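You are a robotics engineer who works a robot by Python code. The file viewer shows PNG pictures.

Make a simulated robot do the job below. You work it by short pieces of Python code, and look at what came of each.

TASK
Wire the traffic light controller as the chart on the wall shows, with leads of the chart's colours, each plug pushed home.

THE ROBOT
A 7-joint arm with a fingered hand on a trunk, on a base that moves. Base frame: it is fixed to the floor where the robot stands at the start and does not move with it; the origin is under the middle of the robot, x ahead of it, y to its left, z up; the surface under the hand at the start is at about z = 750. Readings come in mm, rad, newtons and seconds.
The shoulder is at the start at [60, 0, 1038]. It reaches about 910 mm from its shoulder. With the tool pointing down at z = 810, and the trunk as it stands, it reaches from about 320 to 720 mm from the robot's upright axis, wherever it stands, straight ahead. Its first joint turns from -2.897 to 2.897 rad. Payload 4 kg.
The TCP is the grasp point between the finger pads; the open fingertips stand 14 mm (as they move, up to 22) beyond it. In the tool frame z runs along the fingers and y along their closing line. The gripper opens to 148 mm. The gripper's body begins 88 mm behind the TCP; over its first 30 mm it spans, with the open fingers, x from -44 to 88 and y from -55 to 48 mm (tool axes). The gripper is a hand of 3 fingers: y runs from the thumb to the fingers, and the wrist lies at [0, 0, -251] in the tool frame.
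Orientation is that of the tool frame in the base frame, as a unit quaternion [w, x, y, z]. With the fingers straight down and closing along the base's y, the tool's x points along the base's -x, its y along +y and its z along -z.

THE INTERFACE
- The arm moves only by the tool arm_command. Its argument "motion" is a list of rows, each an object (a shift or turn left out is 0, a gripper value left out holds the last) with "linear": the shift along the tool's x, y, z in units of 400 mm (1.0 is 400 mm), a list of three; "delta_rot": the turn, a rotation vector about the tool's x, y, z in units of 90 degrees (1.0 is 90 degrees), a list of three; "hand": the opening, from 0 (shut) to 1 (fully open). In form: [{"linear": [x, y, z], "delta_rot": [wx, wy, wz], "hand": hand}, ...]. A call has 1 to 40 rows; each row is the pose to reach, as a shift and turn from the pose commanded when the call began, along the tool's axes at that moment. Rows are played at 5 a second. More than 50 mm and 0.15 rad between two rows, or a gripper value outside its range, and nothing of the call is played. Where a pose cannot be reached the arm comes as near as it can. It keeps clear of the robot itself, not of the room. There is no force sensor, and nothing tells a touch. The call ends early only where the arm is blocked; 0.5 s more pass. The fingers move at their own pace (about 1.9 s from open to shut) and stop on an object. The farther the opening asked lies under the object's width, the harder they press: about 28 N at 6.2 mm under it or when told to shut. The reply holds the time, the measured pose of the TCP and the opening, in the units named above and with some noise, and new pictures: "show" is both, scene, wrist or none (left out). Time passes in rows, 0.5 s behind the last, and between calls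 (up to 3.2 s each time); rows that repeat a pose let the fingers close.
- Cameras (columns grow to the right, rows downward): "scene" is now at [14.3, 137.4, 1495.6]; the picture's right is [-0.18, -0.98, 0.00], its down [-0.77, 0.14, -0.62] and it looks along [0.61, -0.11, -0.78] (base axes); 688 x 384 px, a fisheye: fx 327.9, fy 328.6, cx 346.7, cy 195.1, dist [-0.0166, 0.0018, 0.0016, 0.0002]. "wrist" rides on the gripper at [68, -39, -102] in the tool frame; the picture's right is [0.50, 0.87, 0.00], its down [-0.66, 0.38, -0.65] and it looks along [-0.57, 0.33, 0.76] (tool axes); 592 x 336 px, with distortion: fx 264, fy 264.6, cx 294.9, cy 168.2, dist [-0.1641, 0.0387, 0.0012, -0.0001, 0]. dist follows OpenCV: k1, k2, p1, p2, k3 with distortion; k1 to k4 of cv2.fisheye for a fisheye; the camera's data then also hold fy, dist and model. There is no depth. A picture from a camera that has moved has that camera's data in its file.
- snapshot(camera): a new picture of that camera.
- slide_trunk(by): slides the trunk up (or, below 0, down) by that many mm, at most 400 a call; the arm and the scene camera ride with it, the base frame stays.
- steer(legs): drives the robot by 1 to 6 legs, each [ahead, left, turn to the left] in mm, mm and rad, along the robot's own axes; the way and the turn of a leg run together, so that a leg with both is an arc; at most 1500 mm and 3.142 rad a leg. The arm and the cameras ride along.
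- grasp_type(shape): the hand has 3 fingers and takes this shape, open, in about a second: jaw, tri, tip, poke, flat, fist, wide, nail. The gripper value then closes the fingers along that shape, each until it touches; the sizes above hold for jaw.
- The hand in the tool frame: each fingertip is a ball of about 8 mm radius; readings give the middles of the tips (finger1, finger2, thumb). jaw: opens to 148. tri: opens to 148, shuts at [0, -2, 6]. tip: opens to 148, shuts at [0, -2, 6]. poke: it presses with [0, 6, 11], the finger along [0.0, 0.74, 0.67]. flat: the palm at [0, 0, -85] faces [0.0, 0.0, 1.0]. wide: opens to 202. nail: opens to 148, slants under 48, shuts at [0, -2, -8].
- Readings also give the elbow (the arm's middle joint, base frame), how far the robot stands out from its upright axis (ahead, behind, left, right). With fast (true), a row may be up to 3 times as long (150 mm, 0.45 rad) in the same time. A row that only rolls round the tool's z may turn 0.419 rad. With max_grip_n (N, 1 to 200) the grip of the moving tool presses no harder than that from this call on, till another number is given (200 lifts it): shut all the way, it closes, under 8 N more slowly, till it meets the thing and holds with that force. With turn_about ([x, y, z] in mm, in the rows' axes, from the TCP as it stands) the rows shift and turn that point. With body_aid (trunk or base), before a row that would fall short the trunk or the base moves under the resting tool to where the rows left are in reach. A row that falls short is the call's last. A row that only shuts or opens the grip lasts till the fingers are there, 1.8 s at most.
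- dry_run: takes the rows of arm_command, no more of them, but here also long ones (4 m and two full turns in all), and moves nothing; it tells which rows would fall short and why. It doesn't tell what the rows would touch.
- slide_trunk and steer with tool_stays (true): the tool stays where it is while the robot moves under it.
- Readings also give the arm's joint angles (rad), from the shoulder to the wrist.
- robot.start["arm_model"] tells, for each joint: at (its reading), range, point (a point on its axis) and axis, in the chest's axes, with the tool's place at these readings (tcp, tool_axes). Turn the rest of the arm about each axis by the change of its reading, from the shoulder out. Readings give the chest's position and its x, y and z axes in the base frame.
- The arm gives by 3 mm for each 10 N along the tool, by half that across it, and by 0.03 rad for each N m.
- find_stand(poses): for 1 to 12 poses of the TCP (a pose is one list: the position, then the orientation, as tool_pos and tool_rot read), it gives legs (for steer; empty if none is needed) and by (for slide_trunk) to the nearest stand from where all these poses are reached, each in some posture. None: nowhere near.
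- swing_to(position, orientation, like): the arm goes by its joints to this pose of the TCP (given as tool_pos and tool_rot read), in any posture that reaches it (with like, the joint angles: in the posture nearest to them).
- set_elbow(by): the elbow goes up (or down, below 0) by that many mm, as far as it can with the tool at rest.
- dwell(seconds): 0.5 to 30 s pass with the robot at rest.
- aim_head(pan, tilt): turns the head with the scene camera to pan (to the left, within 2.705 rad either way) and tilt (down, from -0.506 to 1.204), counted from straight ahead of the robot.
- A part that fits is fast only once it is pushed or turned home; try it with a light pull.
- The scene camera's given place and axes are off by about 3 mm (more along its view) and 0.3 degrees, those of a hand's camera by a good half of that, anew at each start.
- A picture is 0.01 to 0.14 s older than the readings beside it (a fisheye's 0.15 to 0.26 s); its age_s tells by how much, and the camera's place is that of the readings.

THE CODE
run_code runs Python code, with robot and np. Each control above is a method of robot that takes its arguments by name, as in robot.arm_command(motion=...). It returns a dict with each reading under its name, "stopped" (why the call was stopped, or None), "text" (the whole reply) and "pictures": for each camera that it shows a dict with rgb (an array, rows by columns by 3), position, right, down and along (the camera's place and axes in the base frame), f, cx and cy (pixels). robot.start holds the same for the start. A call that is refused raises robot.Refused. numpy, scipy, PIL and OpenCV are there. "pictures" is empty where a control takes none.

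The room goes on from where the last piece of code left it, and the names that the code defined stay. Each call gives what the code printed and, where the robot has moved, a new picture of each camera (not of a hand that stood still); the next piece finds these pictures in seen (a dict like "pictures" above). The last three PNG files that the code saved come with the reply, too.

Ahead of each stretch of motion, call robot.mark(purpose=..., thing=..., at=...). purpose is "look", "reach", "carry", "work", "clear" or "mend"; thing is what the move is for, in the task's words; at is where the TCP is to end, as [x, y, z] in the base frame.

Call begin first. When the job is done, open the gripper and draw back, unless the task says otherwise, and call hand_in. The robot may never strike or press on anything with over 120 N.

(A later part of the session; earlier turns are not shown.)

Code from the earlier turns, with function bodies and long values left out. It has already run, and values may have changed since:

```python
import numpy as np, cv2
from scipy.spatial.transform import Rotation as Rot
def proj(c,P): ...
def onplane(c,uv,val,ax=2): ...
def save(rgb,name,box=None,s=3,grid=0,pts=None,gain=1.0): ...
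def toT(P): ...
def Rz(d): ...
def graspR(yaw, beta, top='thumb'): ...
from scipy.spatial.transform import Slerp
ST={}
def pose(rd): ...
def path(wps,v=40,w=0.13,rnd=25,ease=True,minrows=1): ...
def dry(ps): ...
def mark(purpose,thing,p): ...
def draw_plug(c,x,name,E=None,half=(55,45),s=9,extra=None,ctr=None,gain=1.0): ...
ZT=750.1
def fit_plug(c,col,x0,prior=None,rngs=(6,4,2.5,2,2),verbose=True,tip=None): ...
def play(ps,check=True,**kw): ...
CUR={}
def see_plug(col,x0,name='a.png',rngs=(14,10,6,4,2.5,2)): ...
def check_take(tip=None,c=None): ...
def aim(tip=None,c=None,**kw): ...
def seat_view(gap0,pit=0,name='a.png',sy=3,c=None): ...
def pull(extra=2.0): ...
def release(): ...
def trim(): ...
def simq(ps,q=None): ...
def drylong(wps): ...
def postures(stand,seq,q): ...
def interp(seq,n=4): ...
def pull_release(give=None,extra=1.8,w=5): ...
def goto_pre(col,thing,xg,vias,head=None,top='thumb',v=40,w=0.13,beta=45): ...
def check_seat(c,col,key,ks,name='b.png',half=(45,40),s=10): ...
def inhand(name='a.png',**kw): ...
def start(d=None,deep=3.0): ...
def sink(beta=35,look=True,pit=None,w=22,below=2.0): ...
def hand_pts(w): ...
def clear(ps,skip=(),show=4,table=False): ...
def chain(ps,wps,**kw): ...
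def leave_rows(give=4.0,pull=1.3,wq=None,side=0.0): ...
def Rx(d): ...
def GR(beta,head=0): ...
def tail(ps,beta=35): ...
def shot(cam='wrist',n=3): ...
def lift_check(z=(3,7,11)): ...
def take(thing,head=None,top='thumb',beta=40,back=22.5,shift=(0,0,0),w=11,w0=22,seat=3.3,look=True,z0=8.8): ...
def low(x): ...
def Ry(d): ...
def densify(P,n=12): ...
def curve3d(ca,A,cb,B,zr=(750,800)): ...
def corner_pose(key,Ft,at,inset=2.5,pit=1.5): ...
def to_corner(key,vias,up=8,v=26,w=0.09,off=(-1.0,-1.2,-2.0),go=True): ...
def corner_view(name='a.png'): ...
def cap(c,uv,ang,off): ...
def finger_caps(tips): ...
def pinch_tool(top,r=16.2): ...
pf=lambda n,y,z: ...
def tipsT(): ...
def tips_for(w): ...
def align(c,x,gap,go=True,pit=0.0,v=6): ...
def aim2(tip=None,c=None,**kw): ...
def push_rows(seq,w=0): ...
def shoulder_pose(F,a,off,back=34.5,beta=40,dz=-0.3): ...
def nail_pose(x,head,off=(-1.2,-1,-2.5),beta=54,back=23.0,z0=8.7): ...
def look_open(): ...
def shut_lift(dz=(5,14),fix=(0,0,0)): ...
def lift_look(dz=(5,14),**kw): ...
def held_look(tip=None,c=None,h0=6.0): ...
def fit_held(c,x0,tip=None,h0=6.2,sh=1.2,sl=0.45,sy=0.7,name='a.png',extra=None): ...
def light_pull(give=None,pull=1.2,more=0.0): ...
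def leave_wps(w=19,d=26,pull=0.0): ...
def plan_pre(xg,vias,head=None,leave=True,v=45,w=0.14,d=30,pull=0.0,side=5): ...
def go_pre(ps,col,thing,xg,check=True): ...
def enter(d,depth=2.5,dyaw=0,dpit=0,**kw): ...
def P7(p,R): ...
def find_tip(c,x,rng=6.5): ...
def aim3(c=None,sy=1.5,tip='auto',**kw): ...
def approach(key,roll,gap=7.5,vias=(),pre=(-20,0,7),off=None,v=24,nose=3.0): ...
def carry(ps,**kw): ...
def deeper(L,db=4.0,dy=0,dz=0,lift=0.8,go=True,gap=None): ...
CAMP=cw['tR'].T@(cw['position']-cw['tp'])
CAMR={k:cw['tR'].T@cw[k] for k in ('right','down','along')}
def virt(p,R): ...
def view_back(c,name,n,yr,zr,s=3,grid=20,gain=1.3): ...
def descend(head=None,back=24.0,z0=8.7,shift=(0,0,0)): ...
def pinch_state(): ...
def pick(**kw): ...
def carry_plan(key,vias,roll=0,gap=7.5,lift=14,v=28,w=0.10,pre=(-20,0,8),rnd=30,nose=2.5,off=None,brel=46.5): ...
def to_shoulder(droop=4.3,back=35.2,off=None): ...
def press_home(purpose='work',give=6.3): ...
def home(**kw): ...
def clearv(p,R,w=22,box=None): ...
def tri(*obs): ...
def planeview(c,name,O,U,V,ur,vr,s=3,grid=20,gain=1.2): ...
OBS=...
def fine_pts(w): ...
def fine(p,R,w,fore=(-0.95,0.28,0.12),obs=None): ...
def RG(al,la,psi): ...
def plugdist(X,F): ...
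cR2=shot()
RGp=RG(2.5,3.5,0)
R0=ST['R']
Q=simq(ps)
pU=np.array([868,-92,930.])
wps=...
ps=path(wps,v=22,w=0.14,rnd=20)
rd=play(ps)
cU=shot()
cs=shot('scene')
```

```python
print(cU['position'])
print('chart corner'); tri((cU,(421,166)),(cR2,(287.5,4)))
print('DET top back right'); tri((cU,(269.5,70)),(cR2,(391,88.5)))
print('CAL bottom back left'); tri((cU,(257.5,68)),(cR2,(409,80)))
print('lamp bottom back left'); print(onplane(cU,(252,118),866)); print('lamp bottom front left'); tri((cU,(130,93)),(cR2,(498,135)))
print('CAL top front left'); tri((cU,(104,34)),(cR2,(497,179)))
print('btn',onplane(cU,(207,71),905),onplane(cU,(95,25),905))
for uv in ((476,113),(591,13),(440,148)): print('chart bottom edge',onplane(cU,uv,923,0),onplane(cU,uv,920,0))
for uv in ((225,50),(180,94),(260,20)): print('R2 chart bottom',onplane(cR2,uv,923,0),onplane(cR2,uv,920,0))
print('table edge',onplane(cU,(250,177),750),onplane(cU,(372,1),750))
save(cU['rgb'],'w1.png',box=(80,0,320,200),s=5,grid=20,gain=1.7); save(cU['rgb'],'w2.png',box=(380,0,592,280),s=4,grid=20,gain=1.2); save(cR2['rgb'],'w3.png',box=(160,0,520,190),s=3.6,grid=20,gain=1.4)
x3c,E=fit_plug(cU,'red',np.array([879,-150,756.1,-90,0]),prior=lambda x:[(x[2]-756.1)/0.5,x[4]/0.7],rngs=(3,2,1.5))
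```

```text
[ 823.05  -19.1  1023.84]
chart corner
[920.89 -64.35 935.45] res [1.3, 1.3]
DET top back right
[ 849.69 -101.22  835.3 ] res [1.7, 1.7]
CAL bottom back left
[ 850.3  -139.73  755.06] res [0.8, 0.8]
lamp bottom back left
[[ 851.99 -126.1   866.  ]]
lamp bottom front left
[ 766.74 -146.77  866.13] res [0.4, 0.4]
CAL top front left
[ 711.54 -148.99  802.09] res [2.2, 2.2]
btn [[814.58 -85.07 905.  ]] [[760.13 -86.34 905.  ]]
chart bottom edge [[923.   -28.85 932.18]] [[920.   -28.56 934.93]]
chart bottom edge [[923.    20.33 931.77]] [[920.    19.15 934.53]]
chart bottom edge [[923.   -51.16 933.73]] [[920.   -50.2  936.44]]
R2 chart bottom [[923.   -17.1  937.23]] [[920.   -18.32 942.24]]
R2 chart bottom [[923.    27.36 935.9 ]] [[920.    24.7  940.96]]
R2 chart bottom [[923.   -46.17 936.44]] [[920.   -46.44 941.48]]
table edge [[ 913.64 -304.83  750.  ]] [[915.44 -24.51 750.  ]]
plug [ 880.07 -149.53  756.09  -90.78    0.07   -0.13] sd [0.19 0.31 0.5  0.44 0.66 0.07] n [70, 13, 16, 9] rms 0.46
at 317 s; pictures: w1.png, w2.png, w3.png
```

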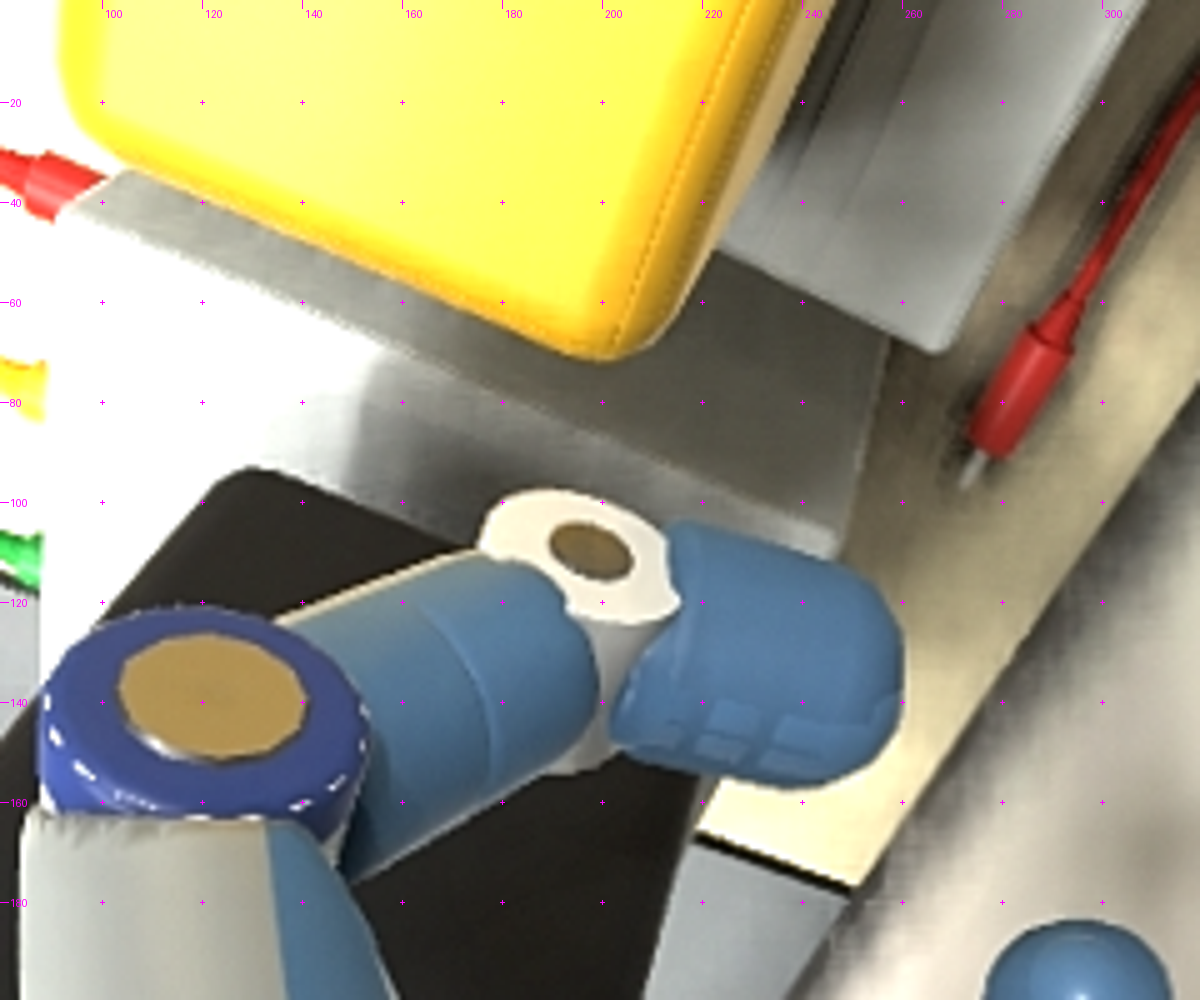

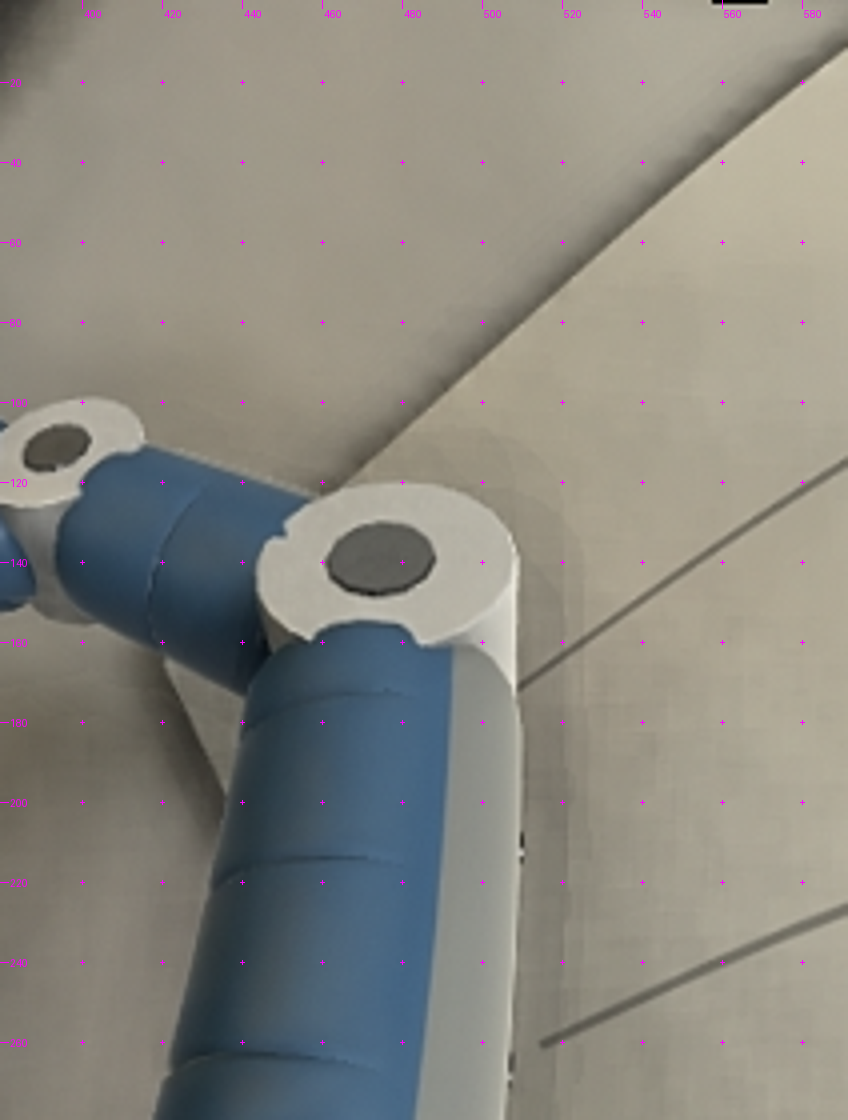

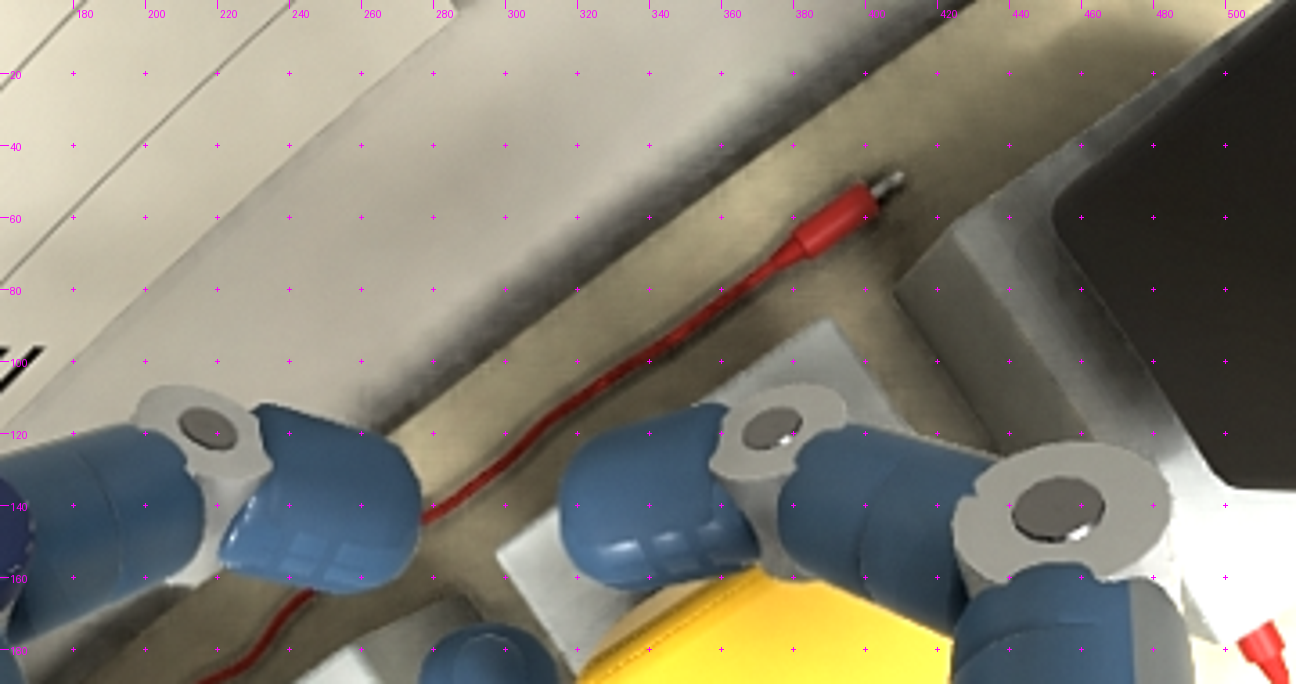

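```python
OBS={'DET':(721,850,-101,7,750,835.3),'CAL':(720.4,850.5,-280,-140,750,835.3),'CTL':(721,850,46,385,750,863),'btn':(758,814,-86.5,-8,835,908),
     'hCAL':(766,836,-268,-148,866,1190),'visor':(725,766,-258,-158,880,1190),'wall':(925.5,1100,-2000,2000,0,3000)}
def fine_pts(w):
    r=w/2+7.8; tips=np.array([[0.866*r,0.5*r,-8],[-0.866*r,0.5*r,-8],[0,-r,-8]]); P=[];Rr=[];N=[]
    for i,(A,B,rr,j) in enumerate(finger_caps(tips)):
        for s in np.linspace(0,1,7): P.append(A+(B-A)*s); Rr.append([8+s,9.5,9.5+2*s**3][i%3]); N.append('f1 f2 th'.split()[j]+'.'+str(i%3))
    for z,R_,rr in ((-99,32,12),(-110,32,12),(-126,22,12)):
        for th in np.radians(np.arange(0,360,12)): P.append([R_*np.cos(th),(R_+4)*np.sin(th),z]); Rr.append(rr); N.append('palm')
    for z,rr in ((-150,31),(-170,31),(-200,37),(-225,35),(-251,38)): P.append([0,0,z]); Rr.append(rr); N.append('wrist')
    for a in (-11,0,11):
        for b in (-11,0,11):
            for d_ in (0,-18): P.append(CAMP+CAMR['right']*a+CAMR['down']*b+CAMR['along']*d_); Rr.append(1); N.append('cam')
    for s in np.linspace(0,1,4): P.append(np.array([39,-22,-112])*(1-s)+np.array([70,-40,-108])*s); Rr.append(7); N.append('stalk')
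    return np.array(P,float),np.array(Rr),np.array(N),tips
FP={}; F3=np.array([880.1,-149.6,756.1]); res=[]; fore=(-0.9,0.3,0.35)
for al in (0,1,2,3):
  for la in (2,3,4,5):
    for psi in (-3,0,3):
      R=RG(al,la,psi)
      for w in (34,38):
        if w not in FP: FP[w]=fine_pts(w)
        T=FP[w][3]@R.T
        for y0 in (-131,-129,-127):
          z0=ZT+9.5-np.sort(T[:,2])[1]
          for n0 in np.arange(877,884,1.):
              p=np.array([n0,y0,z0])
              if plugdist(p+T,F3).min()>1.0 and (p+T)[:2,0].min()>F3[0]+8:
                  cl=sorted(fine(p,R,w,fore)); res.append((cl[0][0],al,la,psi,w,y0,n0,round(z0,1),cl[:5]))
for y0 in (-131,-129,-127):
    for r_ in sorted([r for r in res if r[5]==y0],reverse=True)[:4]: print(r_)
```

```text
(1.0, 2, 5, 0, 38, -131, np.float64(880.0), np.float64(752.6), [(1.0, 'CAL', 'th.1'), (1.0, 'DET', 'palm'), (1.2, 'wall', 'palm'), (2.3, 'btn', 'cam'), (2.4, 'hCAL', 'palm')])
(0.9, 3, 5, 0, 38, -131, np.float64(882.0), np.float64(753.0), [(0.9, 'DET', 'palm'), (0.9, 'wall', 'palm'), (1.0, 'CAL', 'th.1'), (2.5, 'btn', 'cam'), (2.5, 'hCAL', 'palm')])
(0.9, 3, 5, 0, 38, -131, np.float64(881.0), np.float64(753.0), [(0.9, 'DET', 'palm'), (1.0, 'CAL', 'th.1'), (1.5, 'btn', 'cam'), (1.9, 'hCAL', 'palm'), (1.9, 'wall', 'palm')])
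(0.8, 3, 5, 3, 38, -131, np.float64(882.0), np.float64(752.8), [(0.8, 'DET', 'palm'), (0.8, 'wall', 'palm'), (2.5, 'hCAL', 'palm'), (3.3, 'CAL', 'th.0'), (6.8, 'btn', 'cam')])
(1.0, 3, 4, 0, 38, -129, np.float64(881.0), np.float64(752.5), [(1.0, 'DET', 'palm'), (1.5, 'btn', 'cam'), (1.9, 'wall', 'palm'), (2.1, 'hCAL', 'palm'), (2.7, 'CAL', 'th.1')])
(0.9, 3, 5, 0, 38, -129, np.float64(882.0), np.float64(753.0), [(0.9, 'DET', 'palm'), (0.9, 'wall', 'palm'), (2.5, 'btn', 'cam'), (3.0, 'CAL', 'th.1'), (3.6, 'hCAL', 'palm')])
(0.9, 3, 5, 0, 38, -129, np.float64(881.0), np.float64(753.0), [(0.9, 'DET', 'palm'), (1.5, 'btn', 'cam'), (1.9, 'wall', 'palm'), (2.8, 'hCAL', 'palm'), (3.0, 'CAL', 'th.1')])
(0.9, 3, 4, 0, 38, -129, np.float64(882.0), np.float64(752.5), [(0.9, 'wall', 'palm'), (1.0, 'DET', 'palm'), (2.5, 'btn', 'cam'), (2.7, 'CAL', 'th.1'), (2.7, 'hCAL', 'palm')])
(1.0, 3, 4, 0, 38, -127, np.float64(881.0), np.float64(752.5), [(1.0, 'DET', 'palm'), (1.5, 'btn', 'cam'), (1.9, 'wall', 'palm'), (2.9, 'hCAL', 'palm'), (3.9, 'CAL', 'palm')])
(1.0, 3, 3, 0, 38, -127, np.float64(881.0), np.float64(752.1), [(1.0, 'DET', 'palm'), (1.4, 'btn', 'cam'), (1.9, 'wall', 'palm'), (2.3, 'hCAL', 'palm'), (2.9, 'CAL', 'palm')])
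(0.9, 3, 5, 0, 38, -127, np.float64(882.0), np.float64(753.0), [(0.9, 'DET', 'palm'), (0.9, 'wall', 'palm'), (2.5, 'btn', 'cam'), (4.6, 'CAL', 'palm'), (4.6, 'hCAL', 'palm')])
(0.9, 3, 5, 0, 38, -127, np.float64(881.0), np.float64(753.0), [(0.9, 'DET', 'palm'), (1.5, 'btn', 'cam'), (1.9, 'wall', 'palm'), (3.8, 'hCAL', 'palm'), (4.6, 'CAL', 'palm')])
at 317 s; pictures: none, as the robot has not moved
```

```python
off=0.5*(cU['tp']+cU['rp'])-cU['cp']; off[:2]=(cU['tp']-cU['cp'])[:2]; dRo=cU['tR']@cU['cR'].T
RGt=RG(2.5,4,2); RGc=dRo.T@RGt
ps=path([(np.array([879,-118,885.])-off,RGc,38),(np.array([880,-120,828.])-off,RGc,38)],v=14,w=0.1,rnd=10)
for p,R,w in ps: print(p+off,fine(p+off,dRo@R,38,(-0.81,0.27,0.5))[:3])
mark('reach','third red lead behind the boxes',ps[-1][0]); rd=play(ps); print('elbow',toT(rd['elbow']),'chest',rd['chest position'])
def corridor_look(x0=F3):
    c=shot(); x,E=fit_plug(c,'red',np.r_[x0[:3],-90.8,0],prior=lambda x:[(x[2]-756.1)/0.5,x[4]/0.7],rngs=(5,3,2,1.5))
    sh=np.r_[(F3-x[:3])[:2],0]; p=c['tp']+sh; print('TCP in plug-anchored coordinates',p,'cmd offset',p-c['cp'])
    f=toT(ST['rd']['elbow'])-(p-c['tR'][:,2]*251); print(fine(p,c['tR'],38,f)[:5])
    E3=[]
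    for k in ('DET','CAL'):
        b=OBS[k]; y=b[2] if k=='DET' else b[3]
        E3+=[[b[1],y,z] for z in np.arange(750,836,5)]+[[n,y,b[5]] for n in np.arange(790,850,5)]
    save(c['rgb'],'w.png',s=2.4,gain=1.5,pts=proj(c,np.array(E3)-sh))
    draw_plug(c,x,'a.png',E,half=(60,55),s=8,gain=1.6,ctr=proj(c,x[:3]+[0,12,0])[0]); return c,x,p
c,x,p=corridor_look()
```

```text
[868.22 -94.73 924.23] [(14.3, 'wall', 'palm'), (20.6, 'hCAL', 'palm'), (22.6, 'btn', 'th.1')]
[870.47 -99.59 916.03] [(11.9, 'wall', 'palm'), (16.9, 'btn', 'th.1'), (17.5, 'hCAL', 'palm')]
[ 873.57 -106.29  904.73] [(8.6, 'wall', 'palm'), (13.4, 'hCAL', 'palm'), (13.8, 'btn', 'th.1')]
[ 876.69 -113.    893.42] [(5.4, 'wall', 'palm'), (9.8, 'hCAL', 'palm'), (16.6, 'btn', 'th.1')]
[ 878.77 -117.5   881.33] [(3.2, 'wall', 'palm'), (8.2, 'hCAL', 'palm'), (18.2, 'btn', 'th.1')]
[ 879.3  -118.6   868.04] [(2.6, 'wall', 'palm'), (7.6, 'hCAL', 'palm'), (17.4, 'btn', 'th.1')]
[ 879.53 -119.07  854.53] [(2.4, 'wall', 'palm'), (7.4, 'hCAL', 'palm'), (17.2, 'btn', 'th.2')]
[ 879.77 -119.54  841.04] [(2.2, 'wall', 'palm'), (7.1, 'hCAL', 'palm'), (13.1, 'DET', 'th.0')]
[ 879.94 -119.89  831.26] [(2.0, 'wall', 'palm'), (7.0, 'hCAL', 'palm'), (9.4, 'DET', 'th.0')]
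[ 880. -120.  828.] [(1.9, 'wall', 'palm'), (6.9, 'hCAL', 'palm'), (8.3, 'DET', 'th.1')]
t=319.3 rows=10 p=[ 878.92 -117.11  828.  ] err=[-1.61  1.79 -3.04] rot=[ 0.2  -0.04  0.14] w=37.3 tips=[[23.7, 13.1, -8.4], [-22.8, 12.4, -7.8], [-0.4, -27.0, -7.6]] q=[0.682, 1.227, 0.449, 1.025, -0.581, 0.939, -0.136]
elbow [ 591.54  -26.86 1230.6 ] chest [305.0, 65.2, 1146.1]
cam pose - cmd [-0.05  0.78 -2.63] [ 0.17 -0.03  0.17]
plug [ 880.59 -148.76  756.05  -90.86    0.16   -0.16] sd [0.16 0.33 0.49 0.32 0.61 0.07] n [70, 13, 16, 9] rms 0.46
TCP in plug-anchored coordinates [ 880.   -118.96  828.42] cmd offset [-0.54 -0.06 -2.63]
[(1.5, 'wall', 'palm'), (7.7, 'DET', 'th.1'), (7.9, 'hCAL', 'palm'), (14.0, 'btn', 'cam'), (14.5, 'CAL', 'th.0')]
at 319 s; pictures: scene, wrist, w.png, a.png
```

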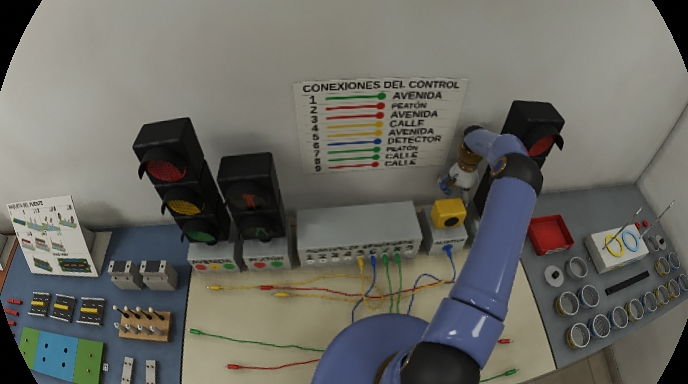

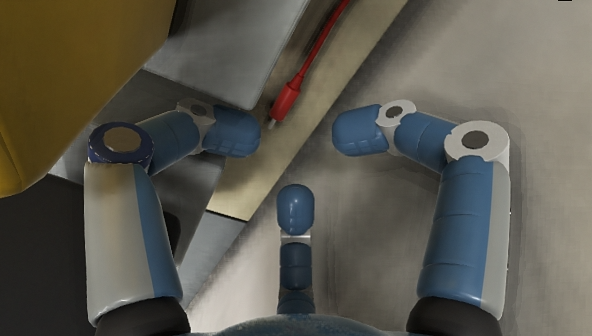

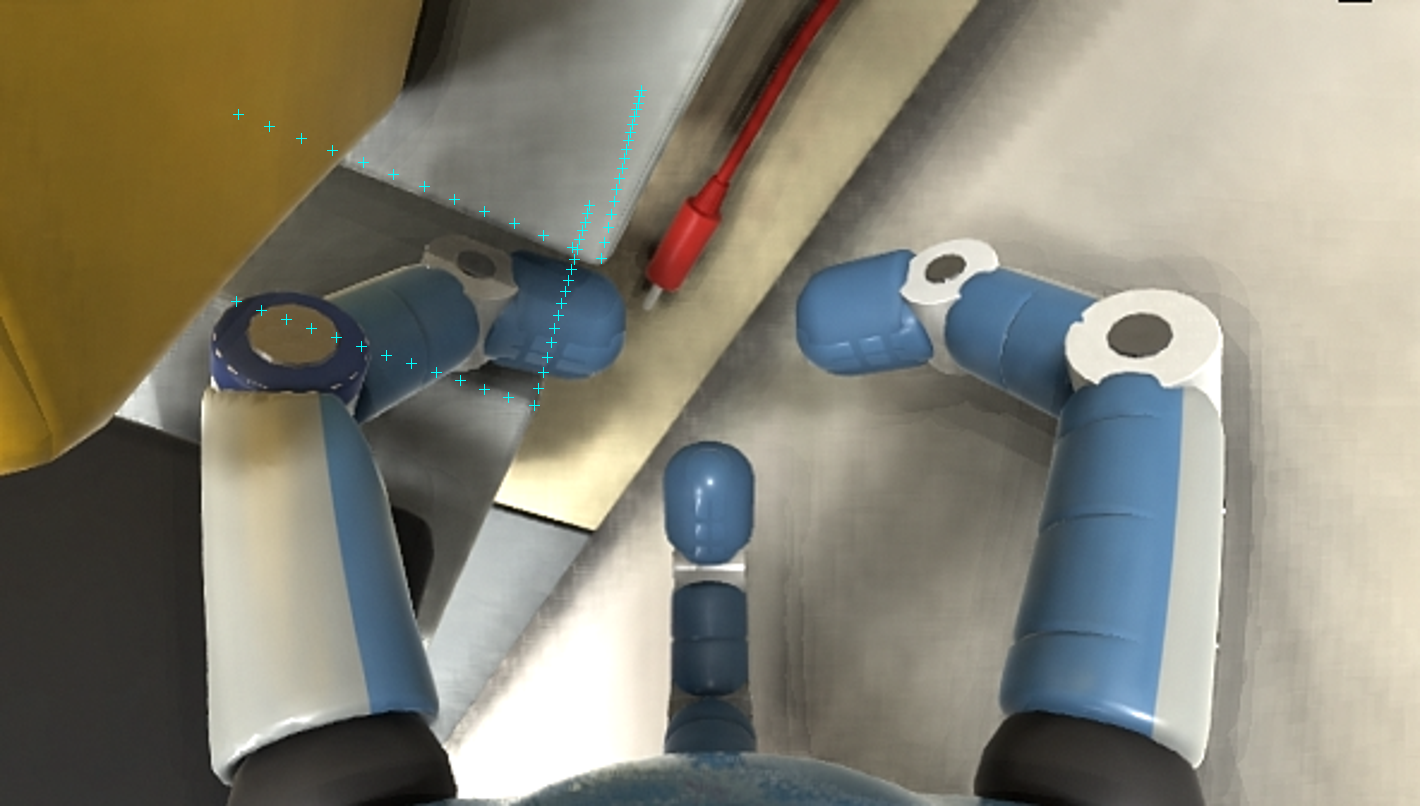

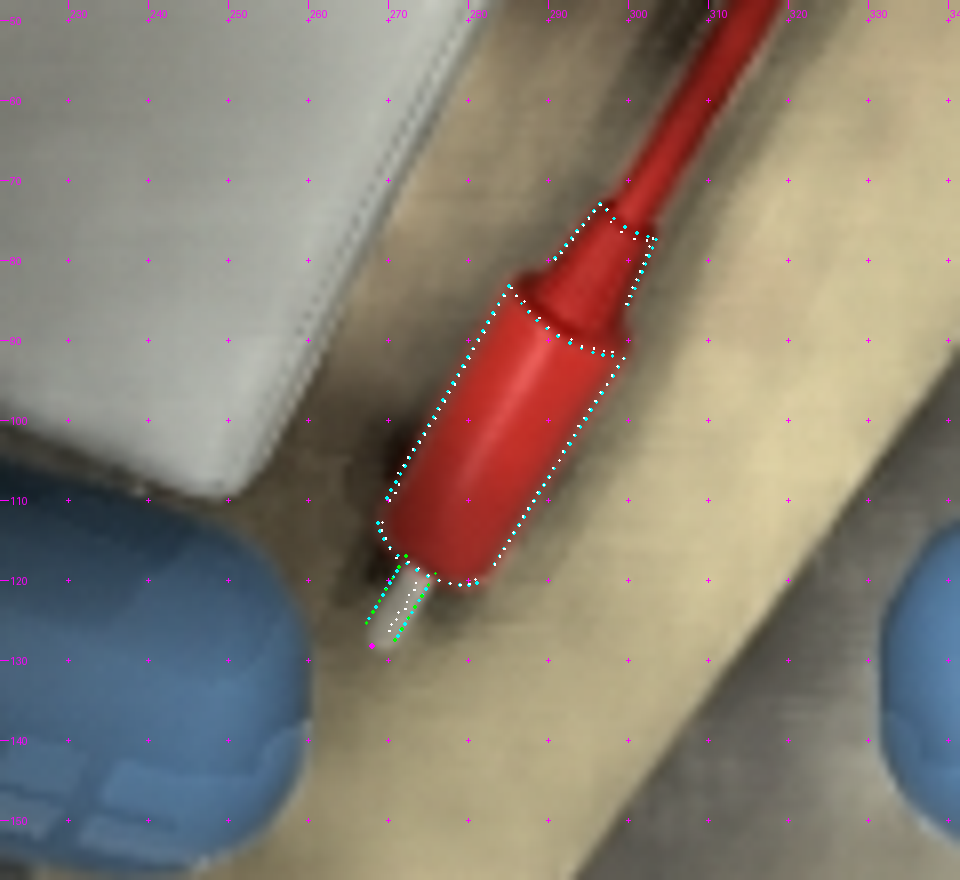

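```python
print(onplane(c,(170,30),840),onplane(c,(175,3),840),onplane(c,(22,192),904), c['position'])
off=p-c['cp']; off[2]=-2.8
ps=path([(np.array([880.5,-125,776.])-off,RGc,38)],v=11,w=0.1)
print([fine(q+off,dRo@R,38,(-0.81,0.27,0.5))[:3] for q,R,w in ps[-1:]])
mark('reach','third red lead behind the boxes',ps[-1][0]); rd=play(ps); print('elbow',toT(rd['elbow']),'chest',rd['chest position'])
c,x,p=corridor_look()
```

```text
[[815.74 -81.33 840.  ]] [[815.29 -72.53 840.  ]] [[815.16 -84.8  904.  ]] [839.3  -41.88 925.44]
[[(1.4, 'wall', 'palm'), (3.8, 'hCAL', 'palm'), (4.7, 'btn', 'cam')]]
t=321.1 rows=7 p=[ 879.3  -124.53  776.4 ] err=[-1.74  0.4  -2.4 ] rot=[ 0.2  -0.04  0.14] w=37.3 tips=[[23.7, 13.1, -8.4], [-22.8, 12.4, -7.8], [-0.4, -27.0, -7.6]] q=[0.665, 1.347, 0.422, 0.935, -0.586, 0.895, -0.155]
elbow [ 599.02  -26.35 1188.6 ] chest [305.0, 65.1, 1146.1]
cam pose - cmd [-0.52 -0.68 -2.45] [ 0.07 -0.03  0.17]
plug [ 881.22 -150.43  755.96  -90.04    0.15   -0.38] sd [0.23 0.44 0.48 0.35 0.59 0.13] n [44, 13, 12, 1] rms 0.61
TCP in plug-anchored coordinates [ 879.39 -124.79  776.35] cmd offset [-1.64  0.15 -2.45]
[(2.1, 'wall', 'palm'), (3.5, 'hCAL', 'palm'), (3.8, 'btn', 'cam'), (8.0, 'DET', 'th.2'), (8.5, 'CAL', 'th.1')]
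at 321 s; pictures: scene, wrist, w.png, a.png
```

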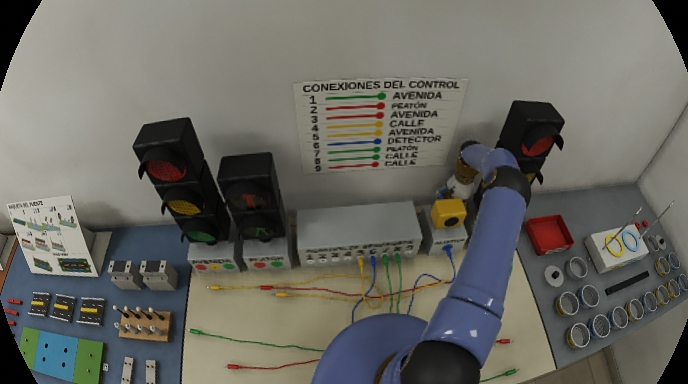

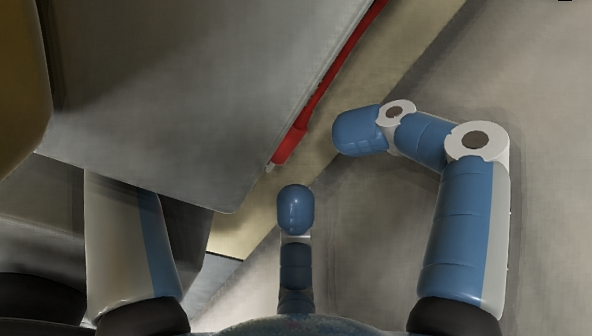

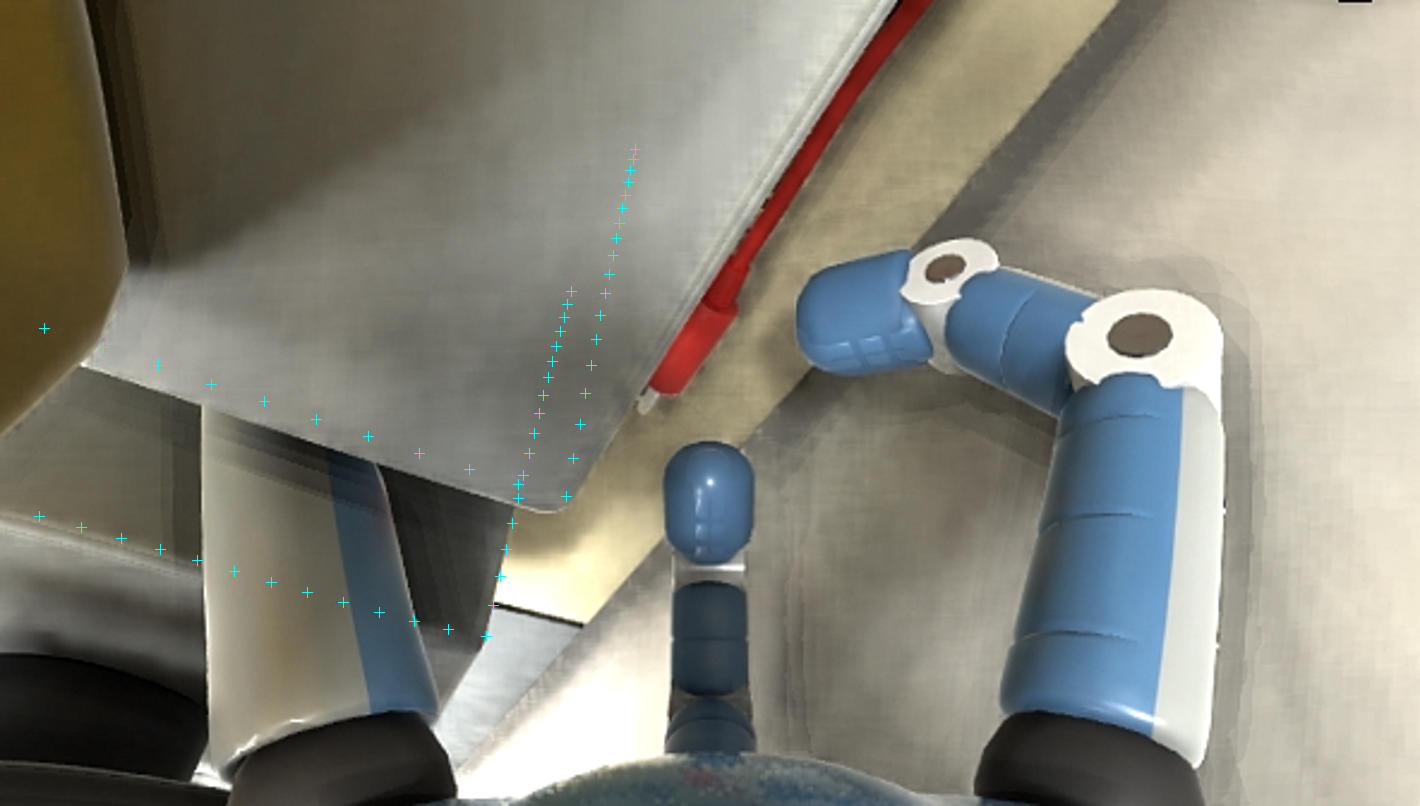

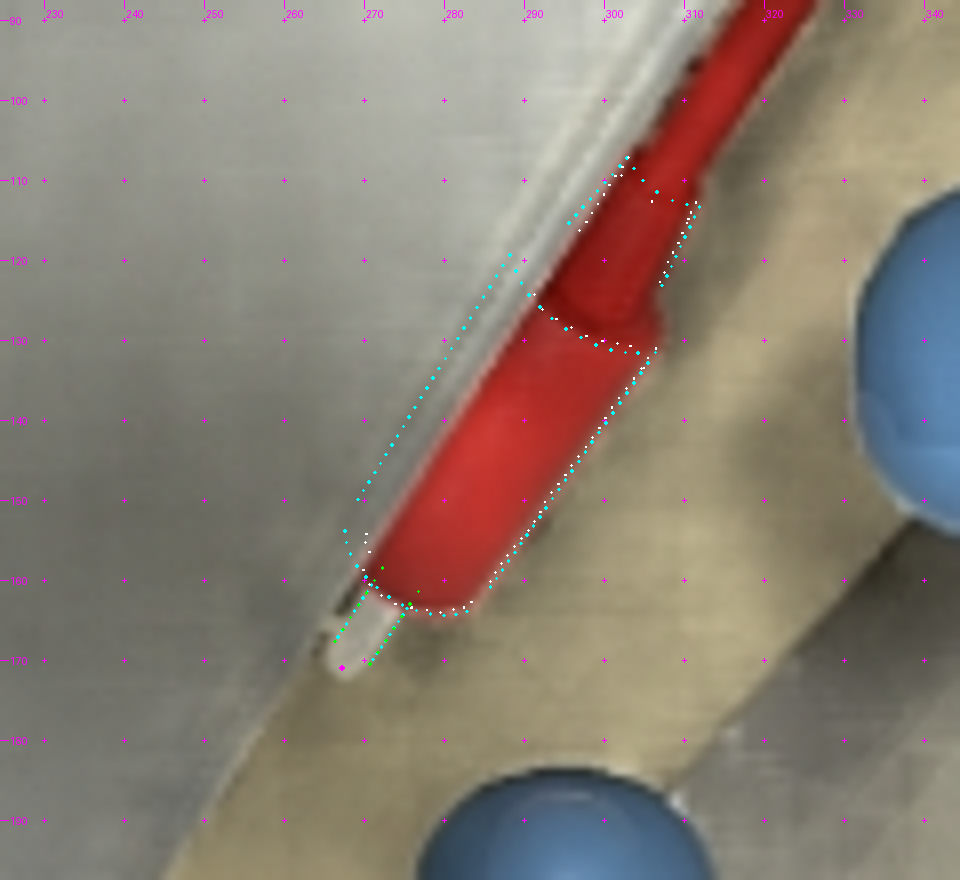

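```python
off=np.array([-1.0,0.0,-2.5]); pG=np.array([880.3,-130,751.6])
ps=path([(np.array([880.4,-129,765.])-off,RGc,38),(pG-off,RGc,38)],v=7,w=0.1,rnd=3)
print(fine(pG,RGt,38,(-0.81,0.27,0.5))[:5])
mark('reach','third red lead behind the boxes',ps[-1][0]); rd=play(ps); print('elbow',toT(rd['elbow']),'chest',rd['chest position'])
c=shot(); print(c['tp'],c['rp'],'tips',c['tp']+c['tips']@c['tR'].T)
save(c['rgb'],'w.png',s=2.4,gain=1.5)
```

```text
[(0.3, 'DET', 'palm'), (1.6, 'wall', 'palm'), (1.9, 'hCAL', 'palm'), (2.8, 'CAL', 'palm'), (4.5, 'btn', 'cam')]
t=322.4 rows=6 p=[ 881.24 -130.42  751.9 ] err=[-0.06 -0.42 -2.2 ] rot=[ 0.2  -0.04  0.14] w=37.3 tips=[[23.7, 13.1, -8.4], [-22.8, 12.4, -7.8], [-0.4, -27.0, -7.6]] q=[0.656, 1.422, 0.417, 0.848, -0.585, 0.897, -0.185]
elbow [ 604.3   -25.06 1161.8 ] chest [305.1, 65.0, 1146.1]
cam pose - cmd [ 0.96 -1.07 -2.12] [ 0.15 -0.08  0.13]
[ 882.26 -131.07  751.98] [ 881.24 -130.42  751.9 ] tips [[ 895.86 -107.3   759.31]
 [ 893.5  -153.68  761.82]
 [ 854.98 -130.04  758.44]]
at 322 s; pictures: scene, wrist, w.png
```

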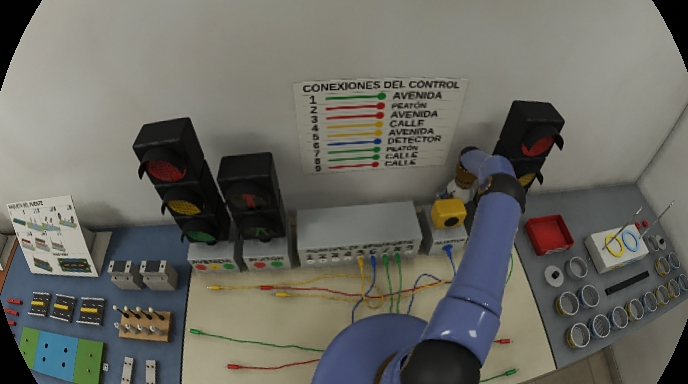

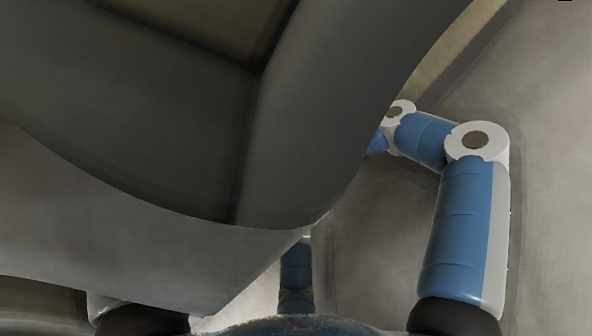

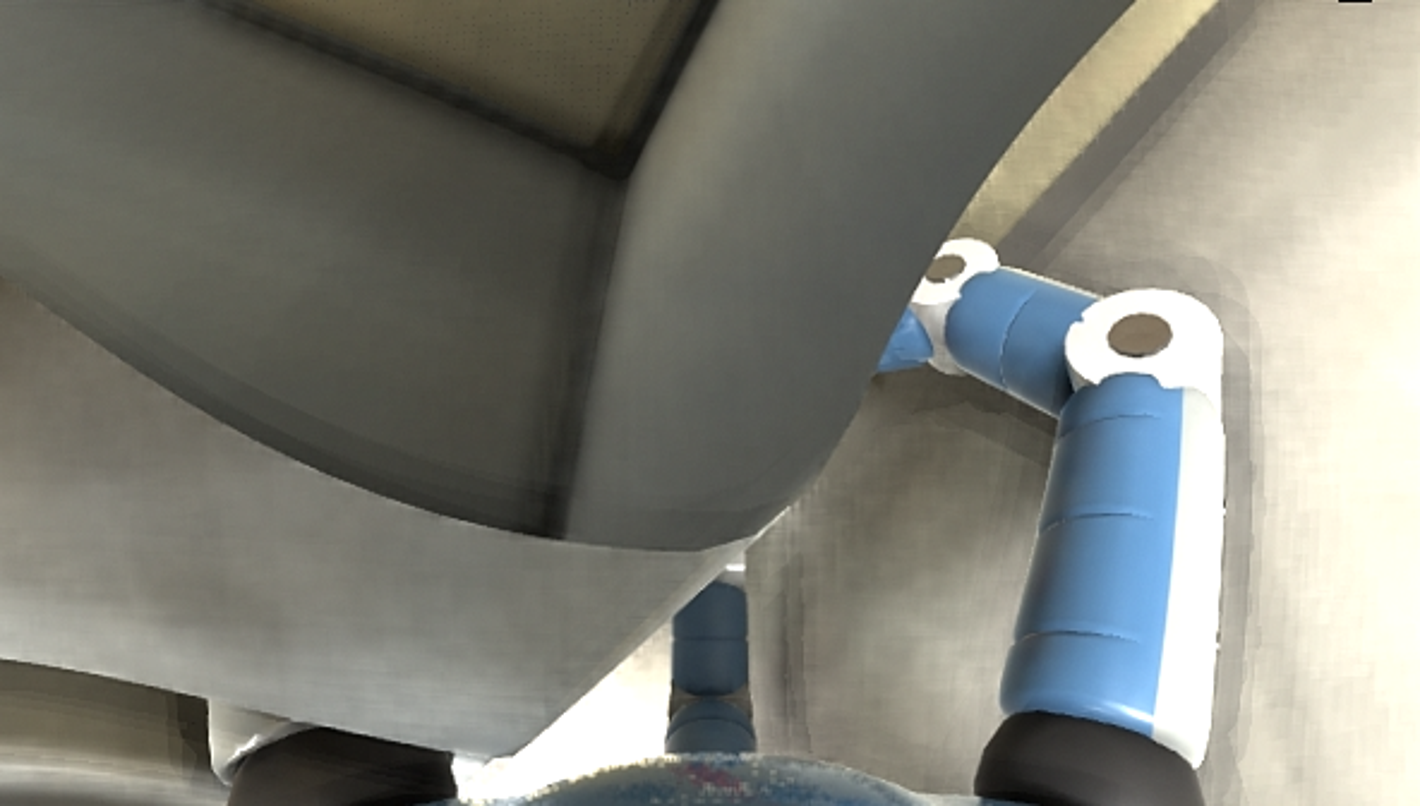

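```python
p=ST['p']+[-0.5,0,-1.8]
mark('reach','third red lead behind the boxes',p); rd=play([(p,RGc,38),(p,RGc,0)],max_grip_n=5)
c=shot(); print(c['tp'],c['rp'],'tips',c['tips'],c['tp']+c['tips']@c['tR'].T)
```

```text
t=323.5 rows=2 p=[ 879.61 -130.91  750.8 ] err=[-1.19 -0.91 -1.5 ] rot=[ 0.2  -0.04  0.14] w=20.8 tips=[[14.8, 9.5, -7.9], [-13.9, 8.2, -8.1], [0.2, -19.2, -8.6]] q=[0.658, 1.421, 0.415, 0.857, -0.586, 0.89, -0.182]
cam pose - cmd [-0.5  -1.17 -1.82] [ 0.08 -0.09  0.1 ]
[ 880.3  -131.17  750.48] [ 879.61 -130.91  750.8 ] tips [[ 14.8   9.5  -7.9]
 [-13.9   8.2  -8.1]
 [  0.2 -19.2  -8.6]] [[ 890.01 -116.18  757.74]
 [ 887.65 -144.74  759.86]
 [ 860.79 -129.71  758.22]]
at 324 s; pictures: scene, wrist
```

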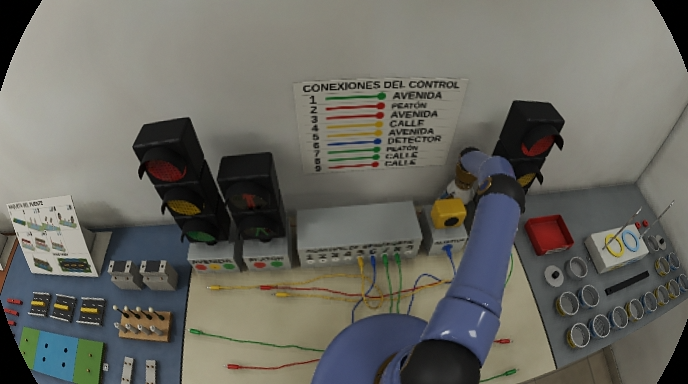

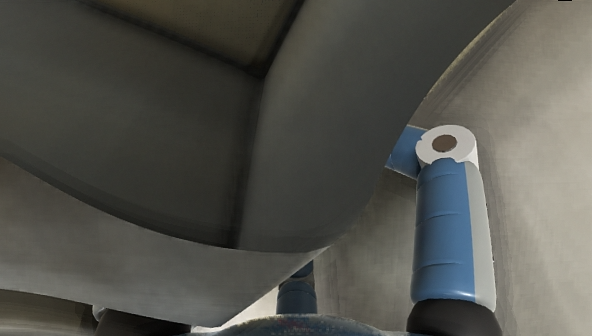

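```python
ps=path([(np.array([880.3,-129.5,764.])-off,RGc,0),(np.array([880.2,-125,780.])-off,RGc,0),(np.array([879.5,-120,832.])-off,RGc,0)],v=9,w=0.1,rnd=5)
CUR.update(thing='third red lead',col='red')
mark('carry','third red lead out of the corridor',ps[-1][0]); rd=play(ps)
c=shot(); save(c['rgb'],'w.png',s=2.4,gain=1.5); save(c['rgb'],'a.png',box=(220,70,380,230),s=6,grid=10,gain=1.6)
```

```text
t=326.6 rows=12 p=[ 881.65 -119.62  832.3 ] err=[ 1.15  0.38 -2.2 ] rot=[ 0.2  -0.04  0.14] w=13.8 tips=[[11.1, 6.3, -9.2], [-10.3, 5.7, -10.0], [0.2, -16.2, -8.4]] q=[0.672, 1.22, 0.424, 1.014, -0.55, 0.942, -0.154]
cam pose - cmd [ 0.47 -0.78 -2.71] [ 0.18 -0.15  0.13]
at 327 s; pictures: scene, wrist, w.png, a.png
```

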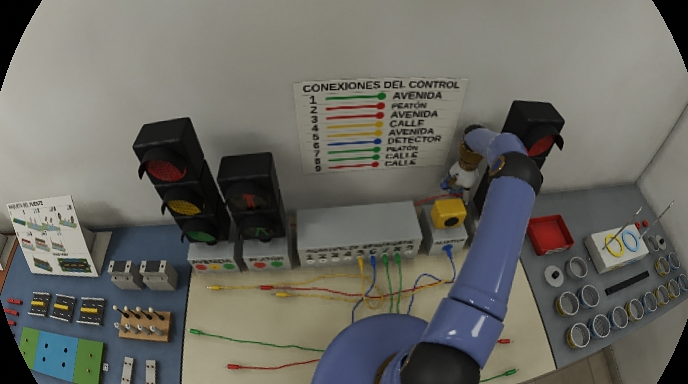

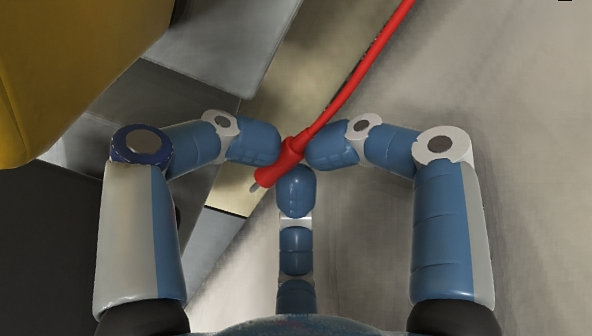

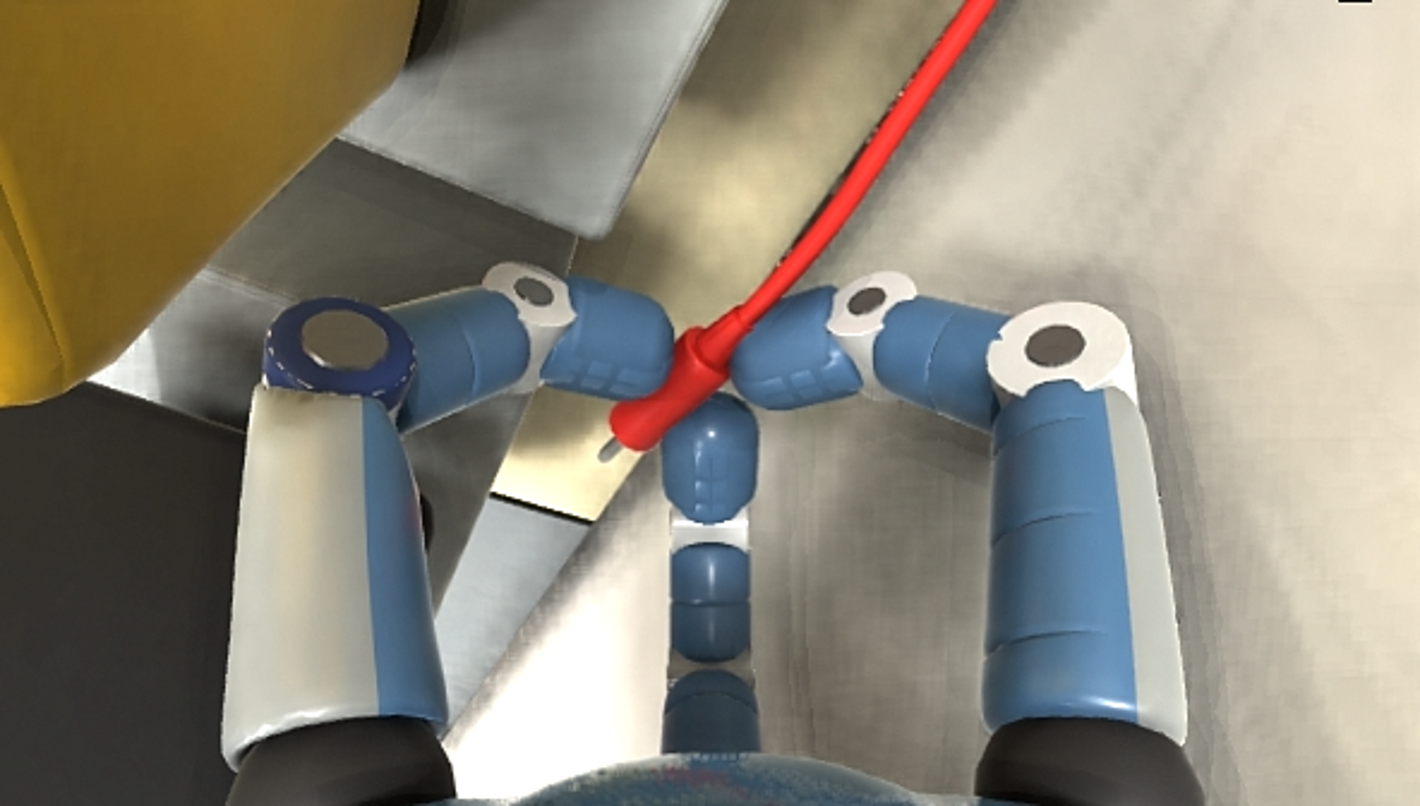

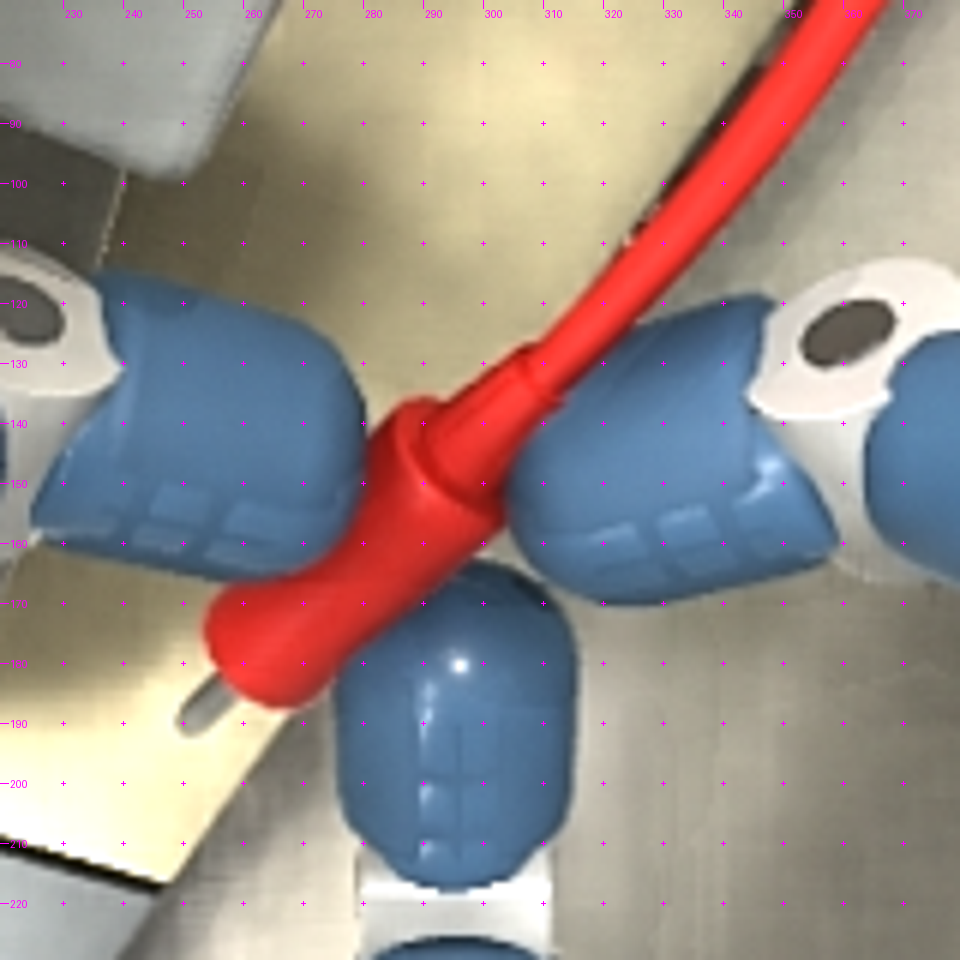

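```python
Rtop=Ry(-8)@np.array([[0,0,1],[0,1,0],[-1,0,0.]]); SL=Slerp([0,1],Rot.from_matrix([RGc,Rtop]))
wps=[(np.array([878,-114,892.]),RGc,0),(np.array([862,-66,965.]),SL(0.04).as_matrix(),0),(np.array([848,30,1150.]),SL(0.42).as_matrix(),0),(np.array([858,140,1430.]),SL(0.85).as_matrix(),0),(np.array([868,190,1668.]),Rtop,0)]
ps1=path(wps[:2],v=18,w=0.1,rnd=25,ease=True); ps=path(wps,v=32,w=0.1,rnd=40)
for p,R,w in ps[:16]: print(p,fine(p+off,R,14,None)[:2])
print(min(fine(p+off,R,14,None)[0] for p,R,w in ps[16:]))
dry(ps); Q=simq(ps); print(Q.min(0),Q.max(0),Q[-1])
```

```text
[ 880.16 -119.19  842.3 ] [(2.3, 'wall', 'palm'), (7.5, 'hCAL', 'palm')]
[ 879.07 -116.51  865.59] [(3.4, 'wall', 'palm'), (9.1, 'hCAL', 'palm')]
[ 875.86 -107.34  894.77] [(7.4, 'wall', 'palm'), (14.4, 'hCAL', 'palm')]
[871.31 -93.91 922.27] [(13.4, 'wall', 'palm'), (23.1, 'btn', 'th.1')]
[866.06 -77.49 948.02] [(21.0, 'wall', 'palm'), (40.3, 'hCAL', 'palm')]
[862.16 -62.8  972.52] [(28.8, 'wall', 'palm'), (56.8, 'hCAL', 'palm')]
[859.67 -50.01 995.82] [(35.2, 'wall', 'f2.1'), (67.5, 'hCAL', 'f2.1')]
[ 857.95  -38.26 1018.45] [(38.5, 'wall', 'f2.1'), (79.9, 'hCAL', 'f2.1')]
[ 856.24  -26.52 1041.09] [(42.2, 'wall', 'f2.1'), (93.5, 'hCAL', 'f2.1')]
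[ 854.53  -14.77 1063.72] [(46.4, 'wall', 'f2.1'), (107.9, 'hCAL', 'f2.1')]
[ 852.82   -3.03 1086.36] [(49.3, 'wall', 'f2.1'), (122.8, 'hCAL', 'f2.1')]
[ 851.1     8.72 1108.99] [(52.3, 'wall', 'f2.1'), (137.5, 'hCAL', 'f2.1')]
[ 849.57   20.45 1132.07] [(55.3, 'wall', 'f2.1'), (147.2, 'hCAL', 'th.1')]
[ 848.94   32.14 1157.37] [(57.7, 'wall', 'f2.1'), (156.7, 'hCAL', 'th.1')]
[ 849.27   43.76 1185.08] [(59.3, 'wall', 'f2.1'), (166.1, 'hCAL', 'th.1')]
[ 850.3    55.34 1214.51] [(60.3, 'wall', 'f2.1'), (176.2, 'hCAL', 'th.1')]
(56.5, 'wall', 'f1.0')
32 rows; every row is in reach
fingertips at the last pose, as now bent (base frame): [[871.0, -111.0, 1654.0], [868.0, -111.0, 1675.0], [861.0, -133.0, 1665.0]]
[-0.39 -0.22 -0.28  1.03 -2.12  0.08 -1.13  0.  ] [ 0.67  1.2   0.42  2.09 -0.49  0.97  0.81  0.  ] [-0.39 -0.09 -0.28  1.3  -0.49  0.25 -1.13  0.  ]
at 327 s; pictures: scene, wrist
```

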